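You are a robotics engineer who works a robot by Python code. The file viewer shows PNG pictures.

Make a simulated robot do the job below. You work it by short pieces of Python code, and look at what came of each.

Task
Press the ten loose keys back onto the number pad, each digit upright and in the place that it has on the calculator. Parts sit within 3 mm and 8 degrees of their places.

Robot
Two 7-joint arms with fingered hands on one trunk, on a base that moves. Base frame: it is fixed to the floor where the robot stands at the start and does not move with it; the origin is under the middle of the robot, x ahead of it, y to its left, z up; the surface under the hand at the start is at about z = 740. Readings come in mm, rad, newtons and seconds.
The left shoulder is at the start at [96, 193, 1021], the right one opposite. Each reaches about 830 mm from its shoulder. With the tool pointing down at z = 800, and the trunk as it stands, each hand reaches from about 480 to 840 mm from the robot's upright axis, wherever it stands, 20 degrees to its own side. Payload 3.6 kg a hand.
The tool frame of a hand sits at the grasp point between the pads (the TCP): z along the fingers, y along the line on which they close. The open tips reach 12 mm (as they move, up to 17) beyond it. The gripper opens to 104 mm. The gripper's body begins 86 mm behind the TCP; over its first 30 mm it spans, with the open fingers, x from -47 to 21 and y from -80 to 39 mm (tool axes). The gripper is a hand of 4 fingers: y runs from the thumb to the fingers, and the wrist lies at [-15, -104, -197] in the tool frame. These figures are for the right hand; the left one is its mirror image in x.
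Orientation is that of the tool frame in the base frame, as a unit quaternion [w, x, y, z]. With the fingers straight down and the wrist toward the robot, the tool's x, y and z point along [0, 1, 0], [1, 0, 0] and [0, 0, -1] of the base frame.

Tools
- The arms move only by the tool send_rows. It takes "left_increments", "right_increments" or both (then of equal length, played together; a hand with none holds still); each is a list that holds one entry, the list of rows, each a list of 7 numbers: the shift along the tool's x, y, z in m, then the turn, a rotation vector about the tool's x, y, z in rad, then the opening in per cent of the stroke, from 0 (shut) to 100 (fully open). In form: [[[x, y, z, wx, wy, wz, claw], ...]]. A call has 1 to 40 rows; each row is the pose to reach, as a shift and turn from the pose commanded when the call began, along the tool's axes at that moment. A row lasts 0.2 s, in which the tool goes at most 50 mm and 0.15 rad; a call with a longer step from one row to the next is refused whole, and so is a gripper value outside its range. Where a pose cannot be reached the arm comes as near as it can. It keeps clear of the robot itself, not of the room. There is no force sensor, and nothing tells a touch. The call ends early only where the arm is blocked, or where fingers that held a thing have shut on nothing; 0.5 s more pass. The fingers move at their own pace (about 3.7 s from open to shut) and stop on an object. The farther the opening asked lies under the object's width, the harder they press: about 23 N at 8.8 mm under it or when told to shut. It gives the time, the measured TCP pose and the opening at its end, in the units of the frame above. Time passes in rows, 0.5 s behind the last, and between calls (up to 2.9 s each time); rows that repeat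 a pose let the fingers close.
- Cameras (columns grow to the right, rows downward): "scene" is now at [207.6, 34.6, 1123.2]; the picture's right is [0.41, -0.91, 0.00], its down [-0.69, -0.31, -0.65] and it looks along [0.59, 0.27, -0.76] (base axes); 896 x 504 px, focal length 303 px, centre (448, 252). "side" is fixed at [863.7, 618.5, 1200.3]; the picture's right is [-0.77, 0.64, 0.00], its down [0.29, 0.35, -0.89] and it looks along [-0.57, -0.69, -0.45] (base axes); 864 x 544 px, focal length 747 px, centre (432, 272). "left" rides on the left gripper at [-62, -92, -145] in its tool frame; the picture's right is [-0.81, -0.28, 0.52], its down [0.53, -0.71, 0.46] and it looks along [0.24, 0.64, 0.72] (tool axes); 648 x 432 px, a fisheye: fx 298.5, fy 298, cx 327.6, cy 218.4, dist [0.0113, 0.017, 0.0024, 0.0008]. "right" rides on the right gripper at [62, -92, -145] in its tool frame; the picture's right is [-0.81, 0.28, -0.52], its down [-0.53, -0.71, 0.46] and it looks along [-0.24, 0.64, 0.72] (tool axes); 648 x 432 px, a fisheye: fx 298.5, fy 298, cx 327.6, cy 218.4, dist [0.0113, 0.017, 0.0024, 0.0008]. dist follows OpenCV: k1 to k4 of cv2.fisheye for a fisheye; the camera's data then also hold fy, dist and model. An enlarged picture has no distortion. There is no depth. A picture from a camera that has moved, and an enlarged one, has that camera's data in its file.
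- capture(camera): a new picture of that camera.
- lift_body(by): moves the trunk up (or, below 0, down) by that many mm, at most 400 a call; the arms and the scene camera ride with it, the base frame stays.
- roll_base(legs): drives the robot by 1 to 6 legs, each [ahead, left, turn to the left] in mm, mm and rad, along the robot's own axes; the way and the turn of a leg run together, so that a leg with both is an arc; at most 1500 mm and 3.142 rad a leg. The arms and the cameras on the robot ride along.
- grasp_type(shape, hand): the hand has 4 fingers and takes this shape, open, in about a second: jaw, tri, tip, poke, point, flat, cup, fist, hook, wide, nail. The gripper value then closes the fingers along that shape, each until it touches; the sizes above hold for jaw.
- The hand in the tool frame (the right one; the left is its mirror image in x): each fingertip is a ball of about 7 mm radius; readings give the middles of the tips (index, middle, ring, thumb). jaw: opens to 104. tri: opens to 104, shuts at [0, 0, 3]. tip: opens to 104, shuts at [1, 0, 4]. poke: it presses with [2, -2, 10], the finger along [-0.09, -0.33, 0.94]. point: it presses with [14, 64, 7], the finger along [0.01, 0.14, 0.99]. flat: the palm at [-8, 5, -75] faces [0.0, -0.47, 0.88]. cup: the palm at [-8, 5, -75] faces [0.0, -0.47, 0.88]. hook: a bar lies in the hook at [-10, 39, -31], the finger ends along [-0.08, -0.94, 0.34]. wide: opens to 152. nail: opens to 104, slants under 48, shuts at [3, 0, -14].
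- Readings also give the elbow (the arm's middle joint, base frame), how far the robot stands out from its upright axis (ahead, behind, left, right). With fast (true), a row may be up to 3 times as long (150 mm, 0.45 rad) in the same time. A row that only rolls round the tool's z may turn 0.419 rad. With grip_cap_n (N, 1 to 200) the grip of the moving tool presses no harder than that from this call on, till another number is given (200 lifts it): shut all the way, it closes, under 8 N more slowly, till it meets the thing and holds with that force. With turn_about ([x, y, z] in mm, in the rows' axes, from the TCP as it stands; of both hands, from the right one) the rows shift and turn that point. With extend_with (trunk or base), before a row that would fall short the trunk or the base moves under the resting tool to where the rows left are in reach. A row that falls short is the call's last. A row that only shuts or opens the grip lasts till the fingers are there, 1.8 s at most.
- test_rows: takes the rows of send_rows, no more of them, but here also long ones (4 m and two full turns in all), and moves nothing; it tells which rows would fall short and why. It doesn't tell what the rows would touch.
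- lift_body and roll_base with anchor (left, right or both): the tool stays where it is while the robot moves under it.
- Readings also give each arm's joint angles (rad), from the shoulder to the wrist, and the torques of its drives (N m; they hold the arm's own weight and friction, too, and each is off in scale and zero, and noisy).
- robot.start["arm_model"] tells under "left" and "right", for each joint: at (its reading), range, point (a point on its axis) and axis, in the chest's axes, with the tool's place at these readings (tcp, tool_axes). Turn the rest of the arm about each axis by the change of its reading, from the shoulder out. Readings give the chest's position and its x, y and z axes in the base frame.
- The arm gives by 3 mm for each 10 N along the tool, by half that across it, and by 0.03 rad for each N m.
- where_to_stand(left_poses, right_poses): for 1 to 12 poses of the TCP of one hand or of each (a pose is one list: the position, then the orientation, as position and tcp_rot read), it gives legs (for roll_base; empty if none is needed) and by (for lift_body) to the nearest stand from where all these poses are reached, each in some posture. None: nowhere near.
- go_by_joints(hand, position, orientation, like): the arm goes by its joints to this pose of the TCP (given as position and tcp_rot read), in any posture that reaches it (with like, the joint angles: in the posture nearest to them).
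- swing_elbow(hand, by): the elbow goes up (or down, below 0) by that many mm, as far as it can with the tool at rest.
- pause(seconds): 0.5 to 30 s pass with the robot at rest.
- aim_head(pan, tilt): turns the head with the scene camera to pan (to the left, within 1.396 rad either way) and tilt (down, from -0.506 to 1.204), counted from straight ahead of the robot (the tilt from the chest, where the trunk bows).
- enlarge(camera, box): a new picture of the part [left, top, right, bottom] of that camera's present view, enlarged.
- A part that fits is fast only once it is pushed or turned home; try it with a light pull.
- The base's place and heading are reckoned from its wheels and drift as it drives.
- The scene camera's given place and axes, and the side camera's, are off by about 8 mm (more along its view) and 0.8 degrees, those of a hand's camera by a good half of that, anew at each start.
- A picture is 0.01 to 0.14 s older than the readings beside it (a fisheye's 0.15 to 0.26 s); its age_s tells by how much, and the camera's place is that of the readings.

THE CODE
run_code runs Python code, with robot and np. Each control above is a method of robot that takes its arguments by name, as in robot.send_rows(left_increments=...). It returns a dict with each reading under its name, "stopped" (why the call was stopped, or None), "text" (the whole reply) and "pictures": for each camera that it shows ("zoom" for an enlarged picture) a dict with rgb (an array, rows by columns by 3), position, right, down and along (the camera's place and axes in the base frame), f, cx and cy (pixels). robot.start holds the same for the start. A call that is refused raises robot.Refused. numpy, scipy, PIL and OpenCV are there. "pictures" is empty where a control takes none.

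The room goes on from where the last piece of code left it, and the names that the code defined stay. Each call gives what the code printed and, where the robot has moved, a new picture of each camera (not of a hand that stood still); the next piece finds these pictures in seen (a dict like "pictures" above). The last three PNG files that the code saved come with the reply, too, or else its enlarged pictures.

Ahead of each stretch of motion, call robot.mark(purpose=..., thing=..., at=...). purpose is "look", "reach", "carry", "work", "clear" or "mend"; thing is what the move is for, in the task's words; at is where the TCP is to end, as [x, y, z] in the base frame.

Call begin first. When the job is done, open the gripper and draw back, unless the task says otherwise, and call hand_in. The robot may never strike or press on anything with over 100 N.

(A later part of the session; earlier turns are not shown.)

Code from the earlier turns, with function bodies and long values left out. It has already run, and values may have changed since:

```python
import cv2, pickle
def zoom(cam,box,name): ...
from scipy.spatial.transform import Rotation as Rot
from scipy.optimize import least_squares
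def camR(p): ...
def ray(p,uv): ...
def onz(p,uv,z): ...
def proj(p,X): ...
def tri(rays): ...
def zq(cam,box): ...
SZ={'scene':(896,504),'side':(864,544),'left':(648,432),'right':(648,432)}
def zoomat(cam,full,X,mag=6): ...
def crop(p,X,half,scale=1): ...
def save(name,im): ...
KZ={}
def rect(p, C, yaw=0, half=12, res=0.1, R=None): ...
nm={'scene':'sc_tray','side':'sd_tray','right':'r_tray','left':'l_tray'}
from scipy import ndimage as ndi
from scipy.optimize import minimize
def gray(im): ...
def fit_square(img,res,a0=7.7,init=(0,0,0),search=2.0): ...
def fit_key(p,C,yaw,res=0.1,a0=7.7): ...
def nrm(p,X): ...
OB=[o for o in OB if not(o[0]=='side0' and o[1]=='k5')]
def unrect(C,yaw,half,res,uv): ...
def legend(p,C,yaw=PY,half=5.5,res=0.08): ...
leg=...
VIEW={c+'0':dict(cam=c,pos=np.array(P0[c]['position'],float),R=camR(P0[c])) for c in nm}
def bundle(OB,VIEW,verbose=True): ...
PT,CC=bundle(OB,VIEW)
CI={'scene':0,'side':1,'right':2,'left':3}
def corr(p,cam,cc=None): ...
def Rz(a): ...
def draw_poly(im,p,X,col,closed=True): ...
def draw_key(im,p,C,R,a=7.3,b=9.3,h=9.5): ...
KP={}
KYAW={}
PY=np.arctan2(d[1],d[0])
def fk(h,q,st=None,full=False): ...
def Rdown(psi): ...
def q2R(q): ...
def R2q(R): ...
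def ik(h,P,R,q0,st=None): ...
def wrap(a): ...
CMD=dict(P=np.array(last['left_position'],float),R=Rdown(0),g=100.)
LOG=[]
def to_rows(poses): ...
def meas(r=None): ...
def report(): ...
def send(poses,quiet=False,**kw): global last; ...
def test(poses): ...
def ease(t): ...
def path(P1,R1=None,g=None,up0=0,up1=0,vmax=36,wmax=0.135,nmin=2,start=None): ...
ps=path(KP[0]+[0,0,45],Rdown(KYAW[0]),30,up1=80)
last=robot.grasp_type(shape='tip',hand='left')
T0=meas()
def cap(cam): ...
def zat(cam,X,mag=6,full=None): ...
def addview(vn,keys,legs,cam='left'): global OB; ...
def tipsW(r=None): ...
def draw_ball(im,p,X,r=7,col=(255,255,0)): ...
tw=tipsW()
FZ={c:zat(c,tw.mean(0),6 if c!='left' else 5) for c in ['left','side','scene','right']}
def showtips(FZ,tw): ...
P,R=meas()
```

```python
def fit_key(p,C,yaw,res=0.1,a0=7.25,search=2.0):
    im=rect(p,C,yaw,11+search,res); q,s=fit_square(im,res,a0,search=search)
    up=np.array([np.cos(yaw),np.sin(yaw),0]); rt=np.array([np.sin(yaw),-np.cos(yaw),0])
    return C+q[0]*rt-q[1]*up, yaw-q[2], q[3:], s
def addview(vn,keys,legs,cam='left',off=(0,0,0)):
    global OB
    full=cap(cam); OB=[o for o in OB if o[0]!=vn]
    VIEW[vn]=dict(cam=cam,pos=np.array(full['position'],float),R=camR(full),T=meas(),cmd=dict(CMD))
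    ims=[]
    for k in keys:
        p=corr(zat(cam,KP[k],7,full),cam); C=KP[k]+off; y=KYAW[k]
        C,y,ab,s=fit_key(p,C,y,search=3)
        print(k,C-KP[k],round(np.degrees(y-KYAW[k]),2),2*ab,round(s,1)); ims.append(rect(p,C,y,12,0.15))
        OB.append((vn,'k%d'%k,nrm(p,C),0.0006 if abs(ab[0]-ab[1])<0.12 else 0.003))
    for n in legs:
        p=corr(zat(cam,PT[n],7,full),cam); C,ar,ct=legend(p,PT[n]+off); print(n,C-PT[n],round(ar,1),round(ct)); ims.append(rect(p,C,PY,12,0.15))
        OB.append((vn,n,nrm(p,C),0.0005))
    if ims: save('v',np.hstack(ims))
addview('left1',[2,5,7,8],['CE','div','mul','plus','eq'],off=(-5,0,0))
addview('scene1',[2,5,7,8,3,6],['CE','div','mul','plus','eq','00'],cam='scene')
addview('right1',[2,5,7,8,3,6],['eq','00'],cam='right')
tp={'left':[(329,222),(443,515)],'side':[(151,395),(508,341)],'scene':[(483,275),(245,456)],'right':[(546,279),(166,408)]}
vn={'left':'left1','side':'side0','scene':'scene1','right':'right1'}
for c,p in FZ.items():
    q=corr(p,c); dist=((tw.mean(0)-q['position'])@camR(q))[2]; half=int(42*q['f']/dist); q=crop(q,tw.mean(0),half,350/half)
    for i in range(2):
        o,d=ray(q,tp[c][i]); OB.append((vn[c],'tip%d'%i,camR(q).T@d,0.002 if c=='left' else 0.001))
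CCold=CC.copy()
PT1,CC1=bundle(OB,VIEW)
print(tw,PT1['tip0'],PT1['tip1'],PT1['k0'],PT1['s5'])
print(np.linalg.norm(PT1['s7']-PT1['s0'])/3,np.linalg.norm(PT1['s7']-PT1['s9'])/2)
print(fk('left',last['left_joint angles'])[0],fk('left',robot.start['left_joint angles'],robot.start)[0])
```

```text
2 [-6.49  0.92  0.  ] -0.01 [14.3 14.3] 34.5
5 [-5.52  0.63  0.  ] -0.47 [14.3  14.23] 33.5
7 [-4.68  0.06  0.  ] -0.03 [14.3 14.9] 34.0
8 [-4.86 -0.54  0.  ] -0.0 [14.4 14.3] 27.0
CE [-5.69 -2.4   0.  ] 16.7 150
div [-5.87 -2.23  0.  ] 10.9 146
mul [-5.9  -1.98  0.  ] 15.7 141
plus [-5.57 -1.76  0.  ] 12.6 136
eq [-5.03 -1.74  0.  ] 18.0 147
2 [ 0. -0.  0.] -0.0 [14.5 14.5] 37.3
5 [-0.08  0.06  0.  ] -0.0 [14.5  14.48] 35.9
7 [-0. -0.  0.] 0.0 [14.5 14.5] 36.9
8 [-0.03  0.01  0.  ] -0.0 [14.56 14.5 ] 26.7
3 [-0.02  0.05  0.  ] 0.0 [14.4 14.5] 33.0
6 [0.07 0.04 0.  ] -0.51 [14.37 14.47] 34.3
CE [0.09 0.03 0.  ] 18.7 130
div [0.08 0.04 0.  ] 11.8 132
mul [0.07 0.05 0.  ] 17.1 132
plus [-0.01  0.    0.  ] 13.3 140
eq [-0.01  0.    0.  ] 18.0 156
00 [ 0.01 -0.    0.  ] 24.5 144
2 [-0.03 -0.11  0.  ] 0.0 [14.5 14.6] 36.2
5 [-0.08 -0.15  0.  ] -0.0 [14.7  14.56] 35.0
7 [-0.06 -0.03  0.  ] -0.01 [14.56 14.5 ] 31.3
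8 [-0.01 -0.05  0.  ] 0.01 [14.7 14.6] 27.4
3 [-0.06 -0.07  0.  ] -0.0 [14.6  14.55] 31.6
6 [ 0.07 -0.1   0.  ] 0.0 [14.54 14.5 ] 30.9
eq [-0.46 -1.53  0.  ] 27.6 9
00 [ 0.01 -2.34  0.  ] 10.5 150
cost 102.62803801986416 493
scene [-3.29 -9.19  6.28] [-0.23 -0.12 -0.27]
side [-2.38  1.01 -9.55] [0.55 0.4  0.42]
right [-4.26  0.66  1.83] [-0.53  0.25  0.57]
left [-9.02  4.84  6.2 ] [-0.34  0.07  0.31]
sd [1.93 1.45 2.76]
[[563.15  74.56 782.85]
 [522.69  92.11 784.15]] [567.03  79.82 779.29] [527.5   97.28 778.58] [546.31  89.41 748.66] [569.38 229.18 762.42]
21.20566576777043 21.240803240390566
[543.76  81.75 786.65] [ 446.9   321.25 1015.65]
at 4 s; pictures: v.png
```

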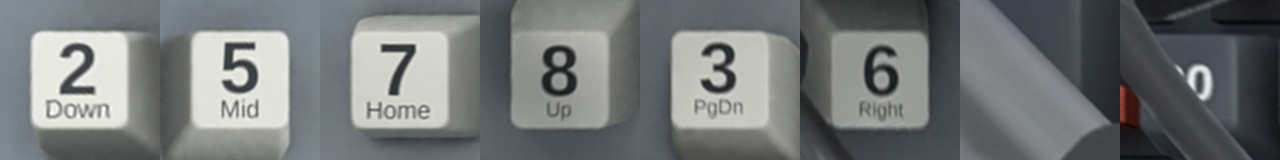

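```python
OB=[o for o in OB if not(o[0]=='right1' and o[1] in('eq','00'))]
PRI={'tip0':tw[0],'tip1':tw[1]}
def bundle2(OB,VIEW,PRI):
    names=sorted({o[1] for o in OB}); cams=['scene','side','right','left']; vs=list(VIEW)
    X0=[tri([(VIEW[o[0]]['pos'],VIEW[o[0]]['R']@o[2]) for o in OB if o[1]==n])[0] for n in names]
    nv=len(vs); x0=np.concatenate([np.zeros(24+6*nv),np.ravel(X0)])
    iv=np.array([vs.index(o[0]) for o in OB]); ip=np.array([names.index(o[1]) for o in OB]); B=np.array([o[2] for o in OB]); S=np.array([o[3] for o in OB])
    ic=np.array([cams.index(VIEW[v]['cam']) for v in vs]); VR=np.array([VIEW[v]['R'] for v in vs]); VP=np.array([VIEW[v]['pos'] for v in vs])
    def res(x):
        cc=x[:24].reshape(4,6); vv=x[24:24+6*nv].reshape(nv,6); X=x[24+6*nv:].reshape(-1,3)
        r=[(cc/np.outer([1,1,.55,.55],[5,5,10,.009,.009,.009])).ravel(),(vv/[.7,.7,.7,.002,.002,.002]).ravel()]
        d=cc[ic]+vv; R=VR@Rot.from_rotvec(d[:,3:]).as_matrix(); o=VP+np.einsum('nij,nj->ni',VR,d[:,:3])
        c=np.einsum('nji,nj->ni',R[iv],X[ip]-o[iv]); r.append(((c/np.linalg.norm(c,axis=1)[:,None]-B)/S[:,None]).ravel())
        for grp in (['k%d'%k for k in range(10)],['s%d'%k for k in range(10)],list(leg['scene'])):
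            z=np.array([X[names.index(n),2] for n in grp]); r.append((z-z.mean())/0.1)
        for n in PRI: r.append((X[names.index(n)]-PRI[n])/1.2)
        return np.concatenate(r)
    s=least_squares(res,x0,x_scale='jac')
    print('cost',s.cost,len(s.fun))
    for i,c in enumerate(cams+vs): print(c,s.x[6*i:6*i+3],np.degrees(s.x[6*i+3:6*i+6]))
    return dict(zip(names,s.x[24+6*nv:].reshape(-1,3))),s.x[:24].reshape(4,6),dict(zip(vs,s.x[24:24+6*nv].reshape(nv,6)))
PT1,CC1,VV=bundle2(OB,VIEW,PRI)
print(tw,PT1['tip0'],PT1['tip1'],PT1['k0'],PT1['s5'],PT1['mul'])
print(np.linalg.norm(PT1['s7']-PT1['s0'])/3,np.linalg.norm(PT1['s7']-PT1['s9'])/2)
```

```text
cost 45.662054920928774 535
scene [ 0.98 -8.22  1.27] [-0.36 -0.24 -0.43]
side [ 0.17 -4.45 -0.79] [0.57 0.17 0.37]
right [0.04 3.71 0.05] [-0.42  0.13  0.34]
left [-5.08  1.31  1.26] [-0.47  0.09  0.12]
scene0 [ 0.14  0.03 -0.06] [ 0.   -0.02  0.01]
side0 [ 0.   -0.09 -0.  ] [0.03 0.01 0.02]
right0 [-0.09  0.05 -0.2 ] [-0.04  0.03  0.02]
left0 [ 0.3   0.69 -0.11] [-0.1   0.06  0.14]
left1 [-0.63 -0.61  0.13] [ 0.03 -0.05 -0.12]
scene1 [-0.12 -0.19  0.07] [-0.02  0.01 -0.03]
right1 [0.09 0.19 0.21] [-0.03 -0.01  0.03]
[[563.15  74.56 782.85]
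 [522.69  92.11 784.15]] [562.74  74.93 783.37] [523.1   92.08 783.08] [541.88  84.35 752.95] [564.38 223.48 766.51] [602.64 195.66 773.02]
21.062995160686576 21.121629959619213
at 4 s; pictures: none, as the robot has not moved
```

```python
def yaw_of(PT): 
    d=PT['s7']-PT['s0']+PT['s8']-PT['s2']+PT['s9']-PT['s3']; return np.arctan2(d[1],d[0])
dy=yaw_of(PT1)-yaw_of(PT); PT=PT1; PY=yaw_of(PT); CC=CC1.copy(); CC[1]+=VV['side0']; CC[0]+=VV['scene1']; CC[2]+=VV['right1']; CC[3]+=VV['left1']
for k in range(10): KP[k]=PT['k%d'%k].copy(); KYAW[k]+=dy
print(np.degrees([dy,PY]))
TIP=CMD['R'].T@((PT['tip0']+PT['tip1'])/2-CMD['P']); print('tip middle in commanded tool frame',TIP)
R=Rdown(KYAW[0])
send(path(KP[0]+[0,0,0.8]-R@TIP,R,24,vmax=12))
def views(X,cams=('left','side','scene','right'),mm=30,draw=None,name='a',sz=600):
    ims=[];out={}
    for c in cams:
        q=corr(zat(c,X,6),c); out[c]=q; dist=((X-q['position'])@camR(q))[2]; half=int(mm*q['f']/dist); q=crop(q,X,half,sz/2/half); im=cv2.resize(q['rgb'],(sz,sz))
        if draw: draw(im,q)
        ims.append(im)
    save(name,np.vstack([np.hstack(ims[:2]),np.hstack(ims[2:])]) if len(ims)==4 else np.hstack(ims))
    return out
def d1(im,q):
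    for X in tipsW(): draw_ball(im,q,X)
    draw_key(im,q,KP[0],Rz(KYAW[0]),7.25,9)
V=views(KP[0],draw=d1)
```

```text
[-0.22 -9.65]
tip middle in commanded tool frame [-0.14 -1.38  3.13]
t 5.6 stop None P [542.3  83.  757.1] P-cmd [-0.89 -0.89  0.22] rot err deg [ 0.19  0.12 -0.16] gap 24.8
 tips [[-0.4, 19.7, 3.7], [8.9, -4.5, -46.7], [25.5, -6.9, -55.2], [-0.2, -20.8, 3.0]] 
 q [1.538, 0.7, -0.96, 2.026, 0.771, -1.374, 0.639] tau [13.71, 3.09, 6.09, 2.23, -0.49, 0.54, 0.21] chest [80.2, -0.2, 1032.5]
at 6 s; pictures: scene, left, side, a.png
```

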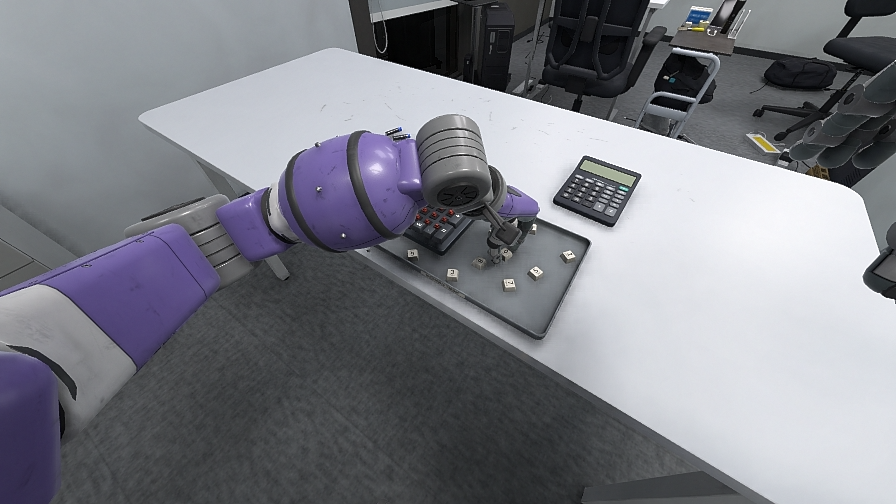

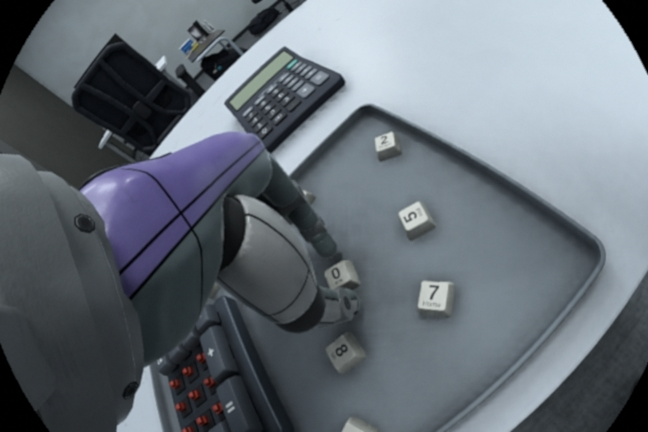

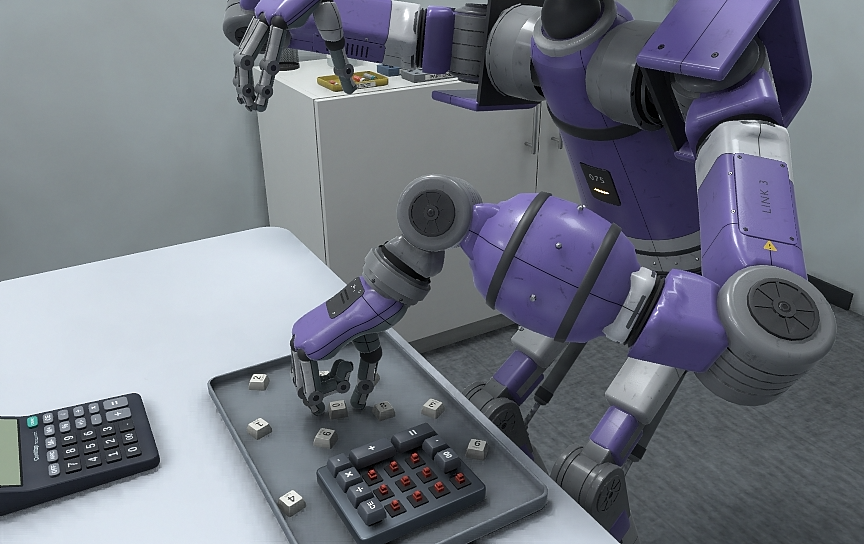

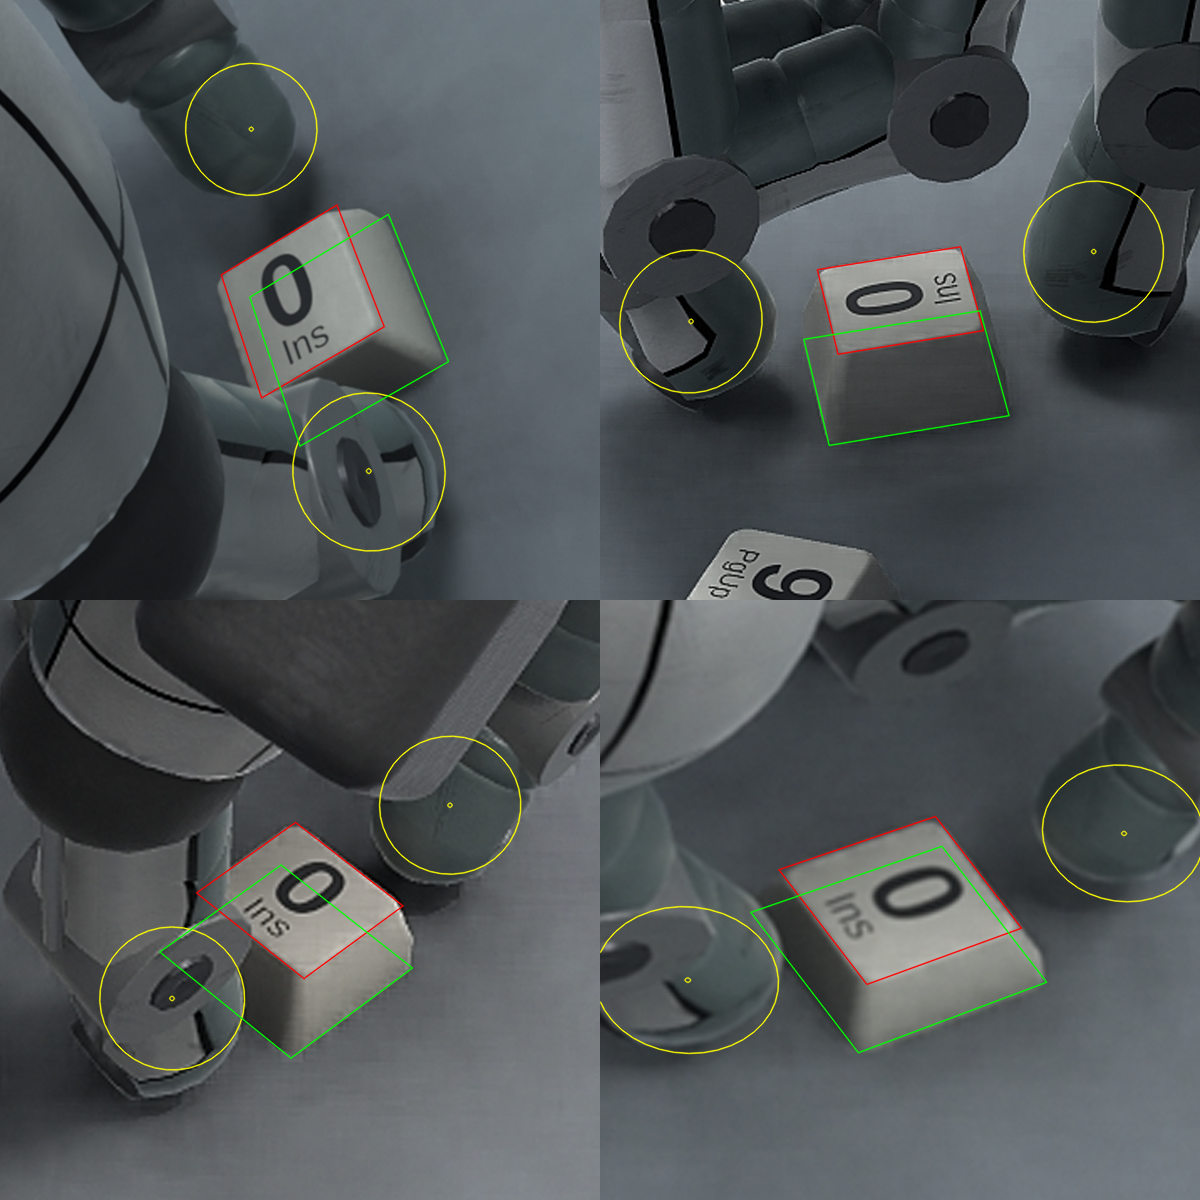

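```python
def locate(cam,keys,legs,verbose=True):
    # pose correction of one camera from known points
    full=cap(cam); Xs=[];Bs=[];ns=[]; W,H=SZ[cam]; fc=corr(full,cam)
    def vis(X):
        u,v=proj(fc,X)[0]; return 12<u<W-12 and 12<v<H-12
    for k in keys:
        if not vis(KP[k]): continue
        try: p=corr(zat(cam,KP[k],6,full),cam)
        except robot.Refused: continue
        C,y,ab,s=fit_key(p,KP[k],KYAW[k],search=2)
        if s>22 and np.all(np.abs(ab-7.25)<0.17) and abs(y-KYAW[k])<0.03: Xs.append(KP[k]);Bs.append(nrm(p,C));ns.append(k)
    for n in legs:
        if not vis(PT[n]): continue
        try: p=corr(zat(cam,PT[n],6,full),cam)
        except robot.Refused: continue
        try: C,ar,ct=legend(p,PT[n],PY)
        except Exception: continue
        if ct>45 and abs(ar/AREA[n]-1)<0.17 and np.linalg.norm(C-PT[n])<4: Xs.append(PT[n]);Bs.append(nrm(p,C));ns.append(n)
    cc0=CC[CI[cam]]
    if not Xs: print(cam,'no points'); return cc0
    def f(cc):
        q=corr(full,cam,cc); return np.concatenate([np.ravel([(nrm(q,X)-b)*np.linalg.norm(X-q['position'])/0.08 for X,b in zip(Xs,Bs)]),(cc-cc0)/[1,1,1,.003,.003,.003]])
    s=least_squares(f,cc0,x_scale=[1,1,1,.003,.003,.003],loss='soft_l1')
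    if verbose: print(cam,ns,'rms mm',round(np.sqrt(np.mean(s.fun[:-6]**2))*.08,3),(s.x-cc0)[:3],np.degrees(s.x-cc0)[3:])
    return s.x
AREA={'CE':18,'div':11.7,'mul':16.7,'min':2.1,'plus':13.4,'eq':19,'00':24.5,'dot':1.9}
LEGS=['CE','div','mul','plus','eq','00']
cc=locate('left',[2,5,7,8,3],LEGS); q=corr(cap('left'),'left',cc)
CAM_AT_GRASP=(q['position'],camR(q)); print('key in camera',camR(q).T@(KP[0]-q['position']),'cam in cmd tool',CMD['R'].T@(q['position']-CMD['P']))
send([(CMD['P'],CMD['R'],0)],grip_cap_n=8)
V=views(KP[0],draw=d1)
```

```text
left [2, 5, 8, 'CE', 'plus', 'eq'] rms mm 0.106 [0.2  0.11 1.69] [0.09 0.19 0.24]
key in camera [  5.84  35.02 179.74] cam in cmd tool [ -58.07  -89.2  -146.08]
t 7.1 stop None P [541.9  83.2 756.8] P-cmd [-1.29 -0.69 -0.08] rot err deg [ 0.16 -0.03 -0.16] gap 9.3
 tips [[-1.0, 13.5, 3.8], [9.1, -3.8, -53.5], [24.3, -6.8, -60.5], [-0.2, -11.0, 3.8]] 
 q [1.539, 0.7, -0.958, 2.026, 0.773, -1.375, 0.639] tau [13.3, 2.75, 5.4, 1.93, -0.25, 0.38, 0.2] chest [80.1, -0.2, 1032.5]
at 7 s; pictures: scene, left, side, a.png
```

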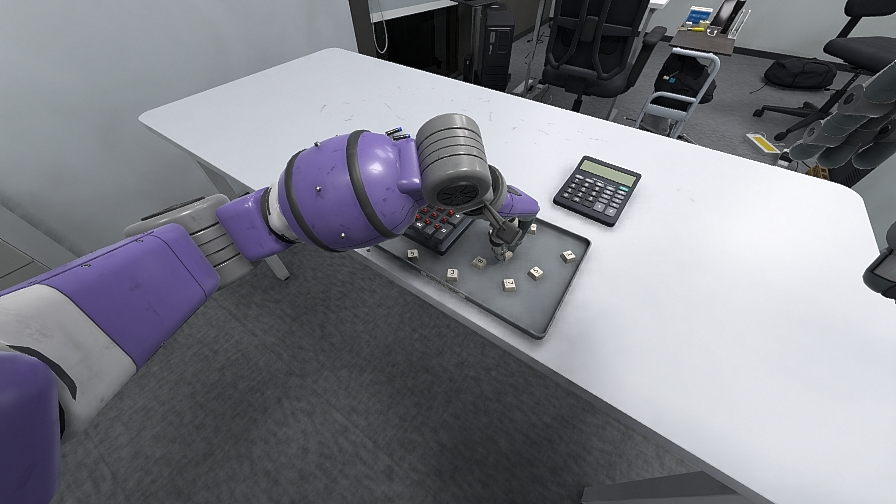

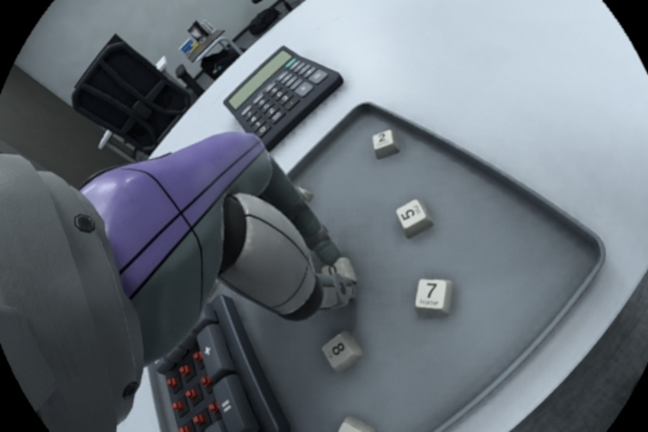

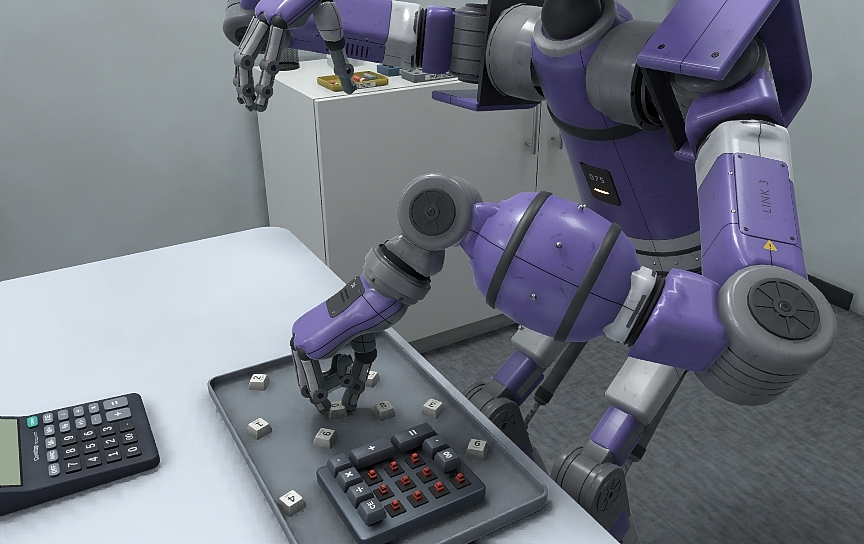

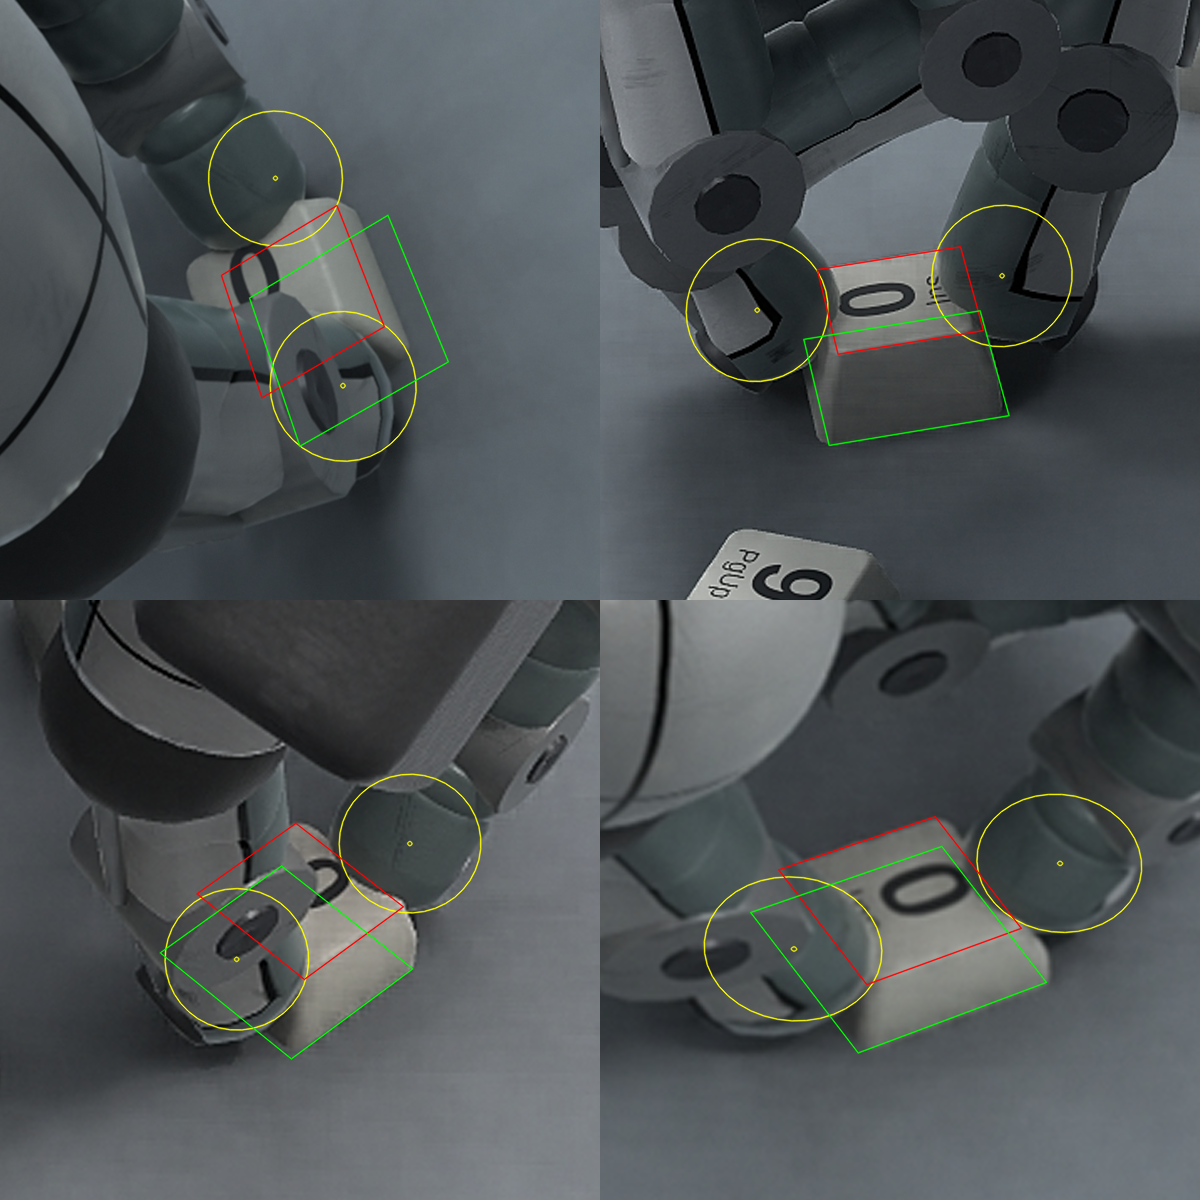

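```python
robot.mark(purpose='carry',thing='key 0',at=[float(v) for v in PT['s0']+[0,0,10]])
send(path(CMD['P']+[0,0,14],vmax=8))
def d2(im,q):
    for X in tipsW(): draw_ball(im,q,X)
    draw_key(im,q,KP[0]+[0,0,14],Rz(KYAW[0]),7.25,9)
V=views(KP[0]+[0,0,14],draw=d2)
```

```text
t 7.9 stop None P [544.   84.1 770.1] P-cmd [ 0.81  0.21 -0.78] rot err deg [ 0.19  0.12 -0.16] gap 9.3
 tips [[-1.0, 13.5, 3.8], [8.8, -2.6, -57.9], [25.0, -4.9, -65.3], [-0.2, -11.0, 3.8]] 
 q [1.562, 0.698, -0.944, 2.035, 0.798, -1.403, 0.637] tau [14.22, 2.03, 6.16, 2.06, -0.31, 0.45, 0.2] chest [80.2, -0.2, 1032.5]
at 8 s; pictures: scene, left, side, a.png
```

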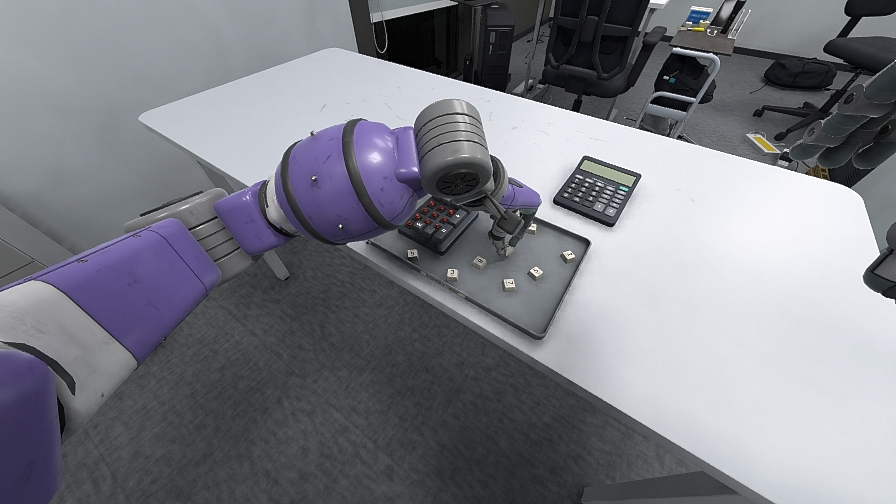

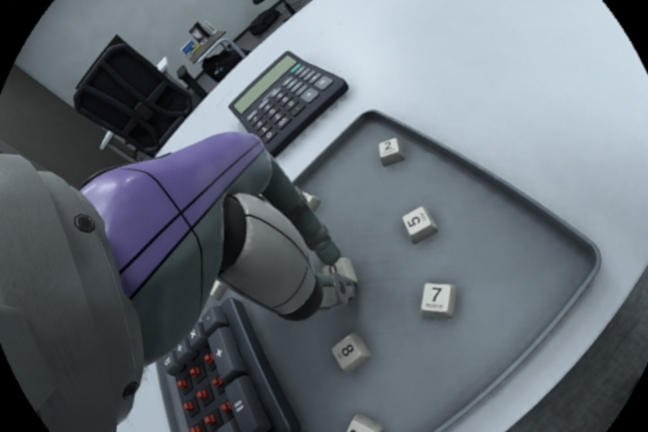

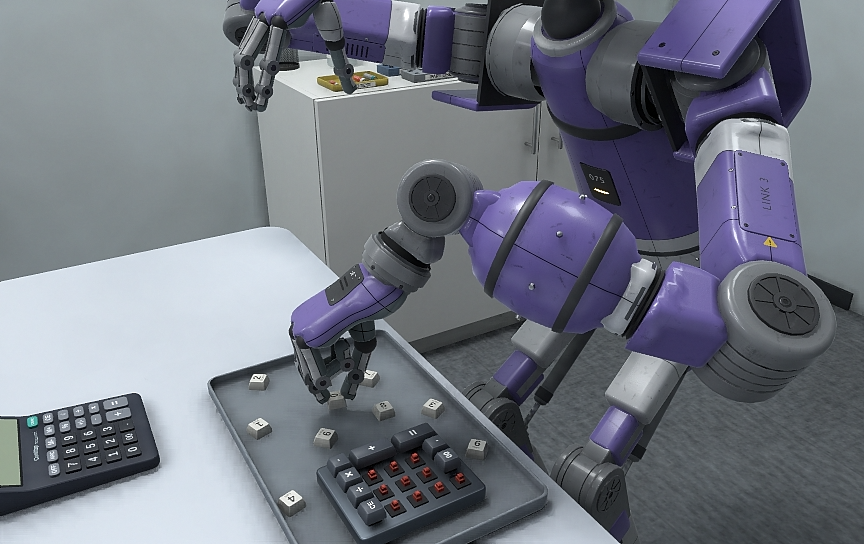

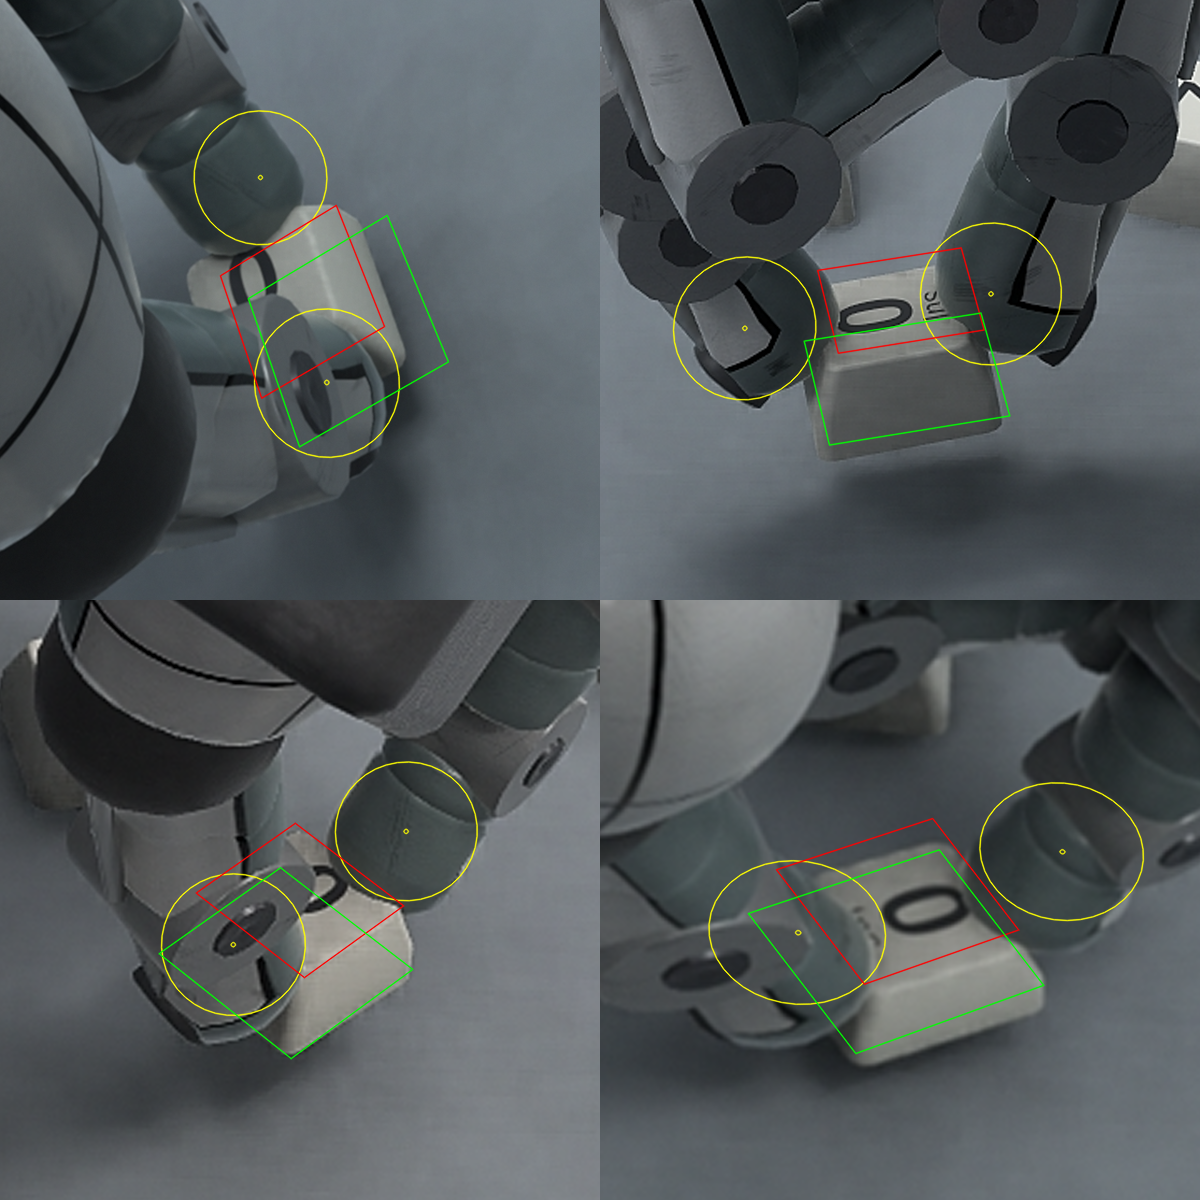

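```python
# digit outlines, from the start pictures
CC0={c:CC1[CI[c]]+VV[c+'0'] for c in nm}
DEC=0.3
DIG={};TPL={}
for k in range(10):
    g=gray(rect(corr(KZ['left',k],'left',CC0['left']),KP[k]+[0,0,DEC],KYAW[k],7,0.05)); g=ndi.gaussian_filter(g,1.5); TPL[k]=g
    th=(np.percentile(g,70)+np.percentile(g,4))/2; m=(g<th).astype(np.uint8)
    lab,n=ndi.label(m); sizes=[((lab==i+1)[30:190,70:210]).sum() for i in range(n)]; m=(lab==np.argmax(sizes)+1).astype(np.uint8)
    cs,_=cv2.findContours(m,cv2.RETR_LIST,cv2.CHAIN_APPROX_NONE); pts=np.vstack([c[::7,0] for c in cs]).astype(float)
    gs=ndi.gaussian_filter(m.astype(float),3); gy,gx=np.gradient(gs); nx=-ndi.map_coordinates(gx,pts.T[::-1]); ny=-ndi.map_coordinates(gy,pts.T[::-1]); nn=np.hypot(nx,ny); nx/=nn; ny/=nn
    u=(pts[:,0]+.5+.5*nx)*.05-7; v=(pts[:,1]+.5+.5*ny)*.05-7
    DIG[k]=(np.stack([-v,-u,0*u+DEC],1),np.stack([-ny,-nx,0*nx],1))
def ring(a,r,z,n=5):
    o=[]
    for i in range(4):
        c=np.array([np.cos(np.pi/4+i*np.pi/2),np.sin(np.pi/4+i*np.pi/2)])*np.sqrt(2)*(a-r)
        for t in np.linspace(0,np.pi/2,n): o.append([*(c+r*np.array([np.cos(t+i*np.pi/2),np.sin(t+i*np.pi/2)])),z])
    return np.array(o)
KM=dict(a=7.25,b=9.0,h=9.5,zs=6.0,r=2.0)
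def edges(k,C,R,o):
    # sample points, tangents, in the key frame; sign 0 = either way; weights
    a,b,h,zs,r=[KM[x] for x in('a','b','h','zs','r')]
    v=R.T@(o-C); v/=np.linalg.norm(v); P=[];T=[];W=[]
    for i in range(4):
        n=np.array([np.cos(i*np.pi/2),np.sin(i*np.pi/2),0]); t=np.array([-n[1],n[0],0])
        for s in np.linspace(-5.5,5.5,16): P.append(n*a+t*s);T.append(t);W.append(.6)
        if n@v>0.02:
            for s in np.linspace(-7,7,24): P.append(n*b+t*s-[0,0,h]);T.append(t);W.append(1)
        elif (n*zs+[0,0,b-a])@v>0.2:
            for s in np.linspace(-7,7,24): P.append(n*b+t*s-[0,0,zs]);T.append(t);W.append(1)
    for sg in(1,-1):
        n=sg*np.array([-v[1],v[0],0]); n/=np.linalg.norm(n); c=np.sign(n)*(b-r)+n*r
        for z in np.linspace(-h+.4,-zs-.3,6): P.append(c+[0,0,z]);T.append([0,0,1.]);W.append(1)
    return np.array(P),np.array(T,float),np.array(W)
def finger_balls():
    P,R=meas(); t=np.array(last['left_fingertips']); o=[]
    for s in np.arange(0,60,3): o.append([*(t[0]+np.array([0,.42,-.9])*s),7.3+(s>6)*2])
    for s in np.arange(0,50,3): o.append([*(t[3]+np.array([0,-.25,-.97])*s),8+(s>6)*2])
    for s in np.arange(55,100,6): o.append([*(t[3]+np.array([0,-.28,-.96])*s),18])
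    o=np.array(o); return P+o[:,:3]@R.T,o[:,3]
def hidden(X,o,fb):
    if fb is None: return np.zeros(len(X),bool)
    d=o-X; d/=np.linalg.norm(d,axis=1)[:,None]; w=fb[0][None]-X[:,None]; s=np.clip((w*d[:,None]).sum(2),0,None)
    return (np.linalg.norm(w-s[...,None]*d[:,None],axis=2)<fb[1]).any(1)
def fit6(k,V,C0,R0,fb=None,search=3,tilt=True,verbose=True):
    C=np.array(C0,float);R=R0.copy(); D={}
    for c,p in V.items():
        dist=((C-p['position'])@camR(p))[2]; ppm=p['f']/dist; q=crop(p,C,int(28*ppm)); D[c]=(q,ppm,np.log(gray(q['rgb'])+15))
    for stage,sig in enumerate([.6,.3,.16]):
        data=[]
        for c,(q,ppm,g) in D.items():
            P,T,W=edges(k,C,R,q['position']); dp,dn=DIG[k]; ne=len(P)
            P=np.vstack([P,dp]); T=np.vstack([T,np.cross([0,0,1],dn)]); W=np.concatenate([W,np.full(len(dp),.6)]); sg=np.arange(len(P))>=ne
            ok=~hidden(C+P@R.T,q['position'],fb)
            s=sig*ppm; gx=ndi.gaussian_filter(g,s,order=(0,1))*s*2.5; gy=ndi.gaussian_filter(g,s,order=(1,0))*s*2.5
            data.append((q['position'],camR(q),q['f'],q['cx'],q['cy'],gx,gy,P[ok],T[ok],W[ok],sg[ok]))
        def sc(x,each=False):
            Rr=Rot.from_rotvec(x[3:]*[tilt,tilt,1]/10).as_matrix()@R; Cc=C+x[:3]+(R-Rr)@[0,0,-4]; tot=[]
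            for o,Rc,f,cx,cy,gx,gy,P,T,W,sg in data:
                c=(Cc+P@Rr.T-o)@Rc; t=T@Rr.T@Rc; u=c[:,0]/c[:,2]; v=c[:,1]/c[:,2]; tu=t[:,0]-u*t[:,2]; tv=t[:,1]-v*t[:,2]; n=np.hypot(tu,tv)+1e-9
                co=[f*v+cy-.5,f*u+cx-.5]
                d=(-tv*ndi.map_coordinates(gx,co,order=1)+tu*ndi.map_coordinates(gy,co,order=1))/n
                d=np.where(sg,d,np.abs(d)); tot.append((W*d/np.sqrt(np.abs(d)+.05)).sum()/(W.sum()+1e-9 if each else 1))
            return np.array(tot) if each else -sum(tot)
        x=np.zeros(6)
        if stage==0 and search:
            g=np.arange(-search,search+.01,.75); x=min((np.array([a,b,c,0,0,0]) for a in g for b in g for c in g),key=sc)
        for rep in range(2): x=minimize(sc,x,method='Nelder-Mead',options=dict(initial_simplex=np.vstack([x,x+np.eye(6)*sig*(1 if rep else -1)]),xatol=4e-3,fatol=1e-3)).x
        Rr=Rot.from_rotvec(x[3:]*[tilt,tilt,1]/10).as_matrix()@R; each=sc(x,True); C=C+x[:3]+(R-Rr)@[0,0,-4]; R=Rr
    if verbose: print('key',k,'top',C,'moved',C-C0,'yaw,pitch,roll',np.degrees(Rot.from_matrix(R).as_euler('ZYX')),'score',each,[len(d[7]) for d in data])
    return C,R
def showfit(k,V,C,R,mm=24,sz=560,name='a',extra=None,gain=1.4):
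    ims=[]
    for c,q in V.items():
        X=C-[0,0,4]; dist=((X-q['position'])@camR(q))[2]; half=int(mm*q['f']/dist); q=crop(q,X,half,sz/2/half); im=cv2.resize(q['rgb'],(sz,sz)); im=(255*(im/255.)**(1/gain)).astype(np.uint8)
        P,T,W=edges(k,C,R,q['position'])
        for pts,col in((P[::2],(0,255,0)),(DIG[k][0][::2],(255,200,0))):
            for u in proj(q,C+pts@R.T)-.5: cv2.circle(im,tuple(np.round(u*16).astype(int)),14,col,-1,cv2.LINE_AA,4)
        if extra: extra(im,q)
        ims.append(im)
    save(name,np.vstack([np.hstack(ims[:2]),np.hstack(ims[2:])]) if len(ims)==4 else np.hstack(ims))
import time; t0=time.time()
for k in (5,7,3):
    Vk={c:corr(KZ[c,k],c,CC0[c]) for c in nm}; C,R=fit6(k,Vk,KP[k]+[1,1,0],Rz(KYAW[k]+.03)); print('   true',KP[k],np.degrees(KYAW[k]))
showfit(k,Vk,C,R,name='b',gain=1); print(time.time()-t0)
CC[3]=locate('left',[2,5,7,8,3],LEGS)
V={c:corr(zat(c,KP[0]+[0,0,12],6),c) for c in ('left','side','scene','right')}
C,R=fit6(0,V,KP[0]+[0,0,13],Rz(KYAW[0]),finger_balls()); showfit(0,V,C,R)
```

```text
key 5 top [524.39  28.95 753.13] moved [-1.14 -0.92  0.19] yaw,pitch,roll [61.81 -0.16 -0.71] score [0.54 0.56 0.48 0.42] [222, 246, 222, 222]
   true [524.54  28.87 752.94] 60.74356979262347
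key 7 top [486.06  60.15 753.13] moved [-1.06 -0.89  0.17] yaw,pitch,roll [-60.87   0.32  -0.8 ] score [0.49 0.59 0.46 0.39] [194, 194, 218, 218]
   true [486.12  60.04 752.96] -60.36286580861134
key 3 top [467.7  145.09 753.09] moved [-1.03 -0.95  0.14] yaw,pitch,roll [18.35 -0.28  0.4 ] score [0.54 0.61 0.47 0.42] [238, 214, 214, 238]
   true [467.73 145.05 752.95] 18.676924130224627
1.924973964691162
left no points
key 0 top [542.17  83.33 764.65] moved [ 0.3  -1.01 -1.3 ] yaw,pitch,roll [-27.52   2.38  -0.83] score [0.07 0.52 0.08 0.38] [93, 185, 95, 152]
at 8 s; pictures: b.png, a.png
```

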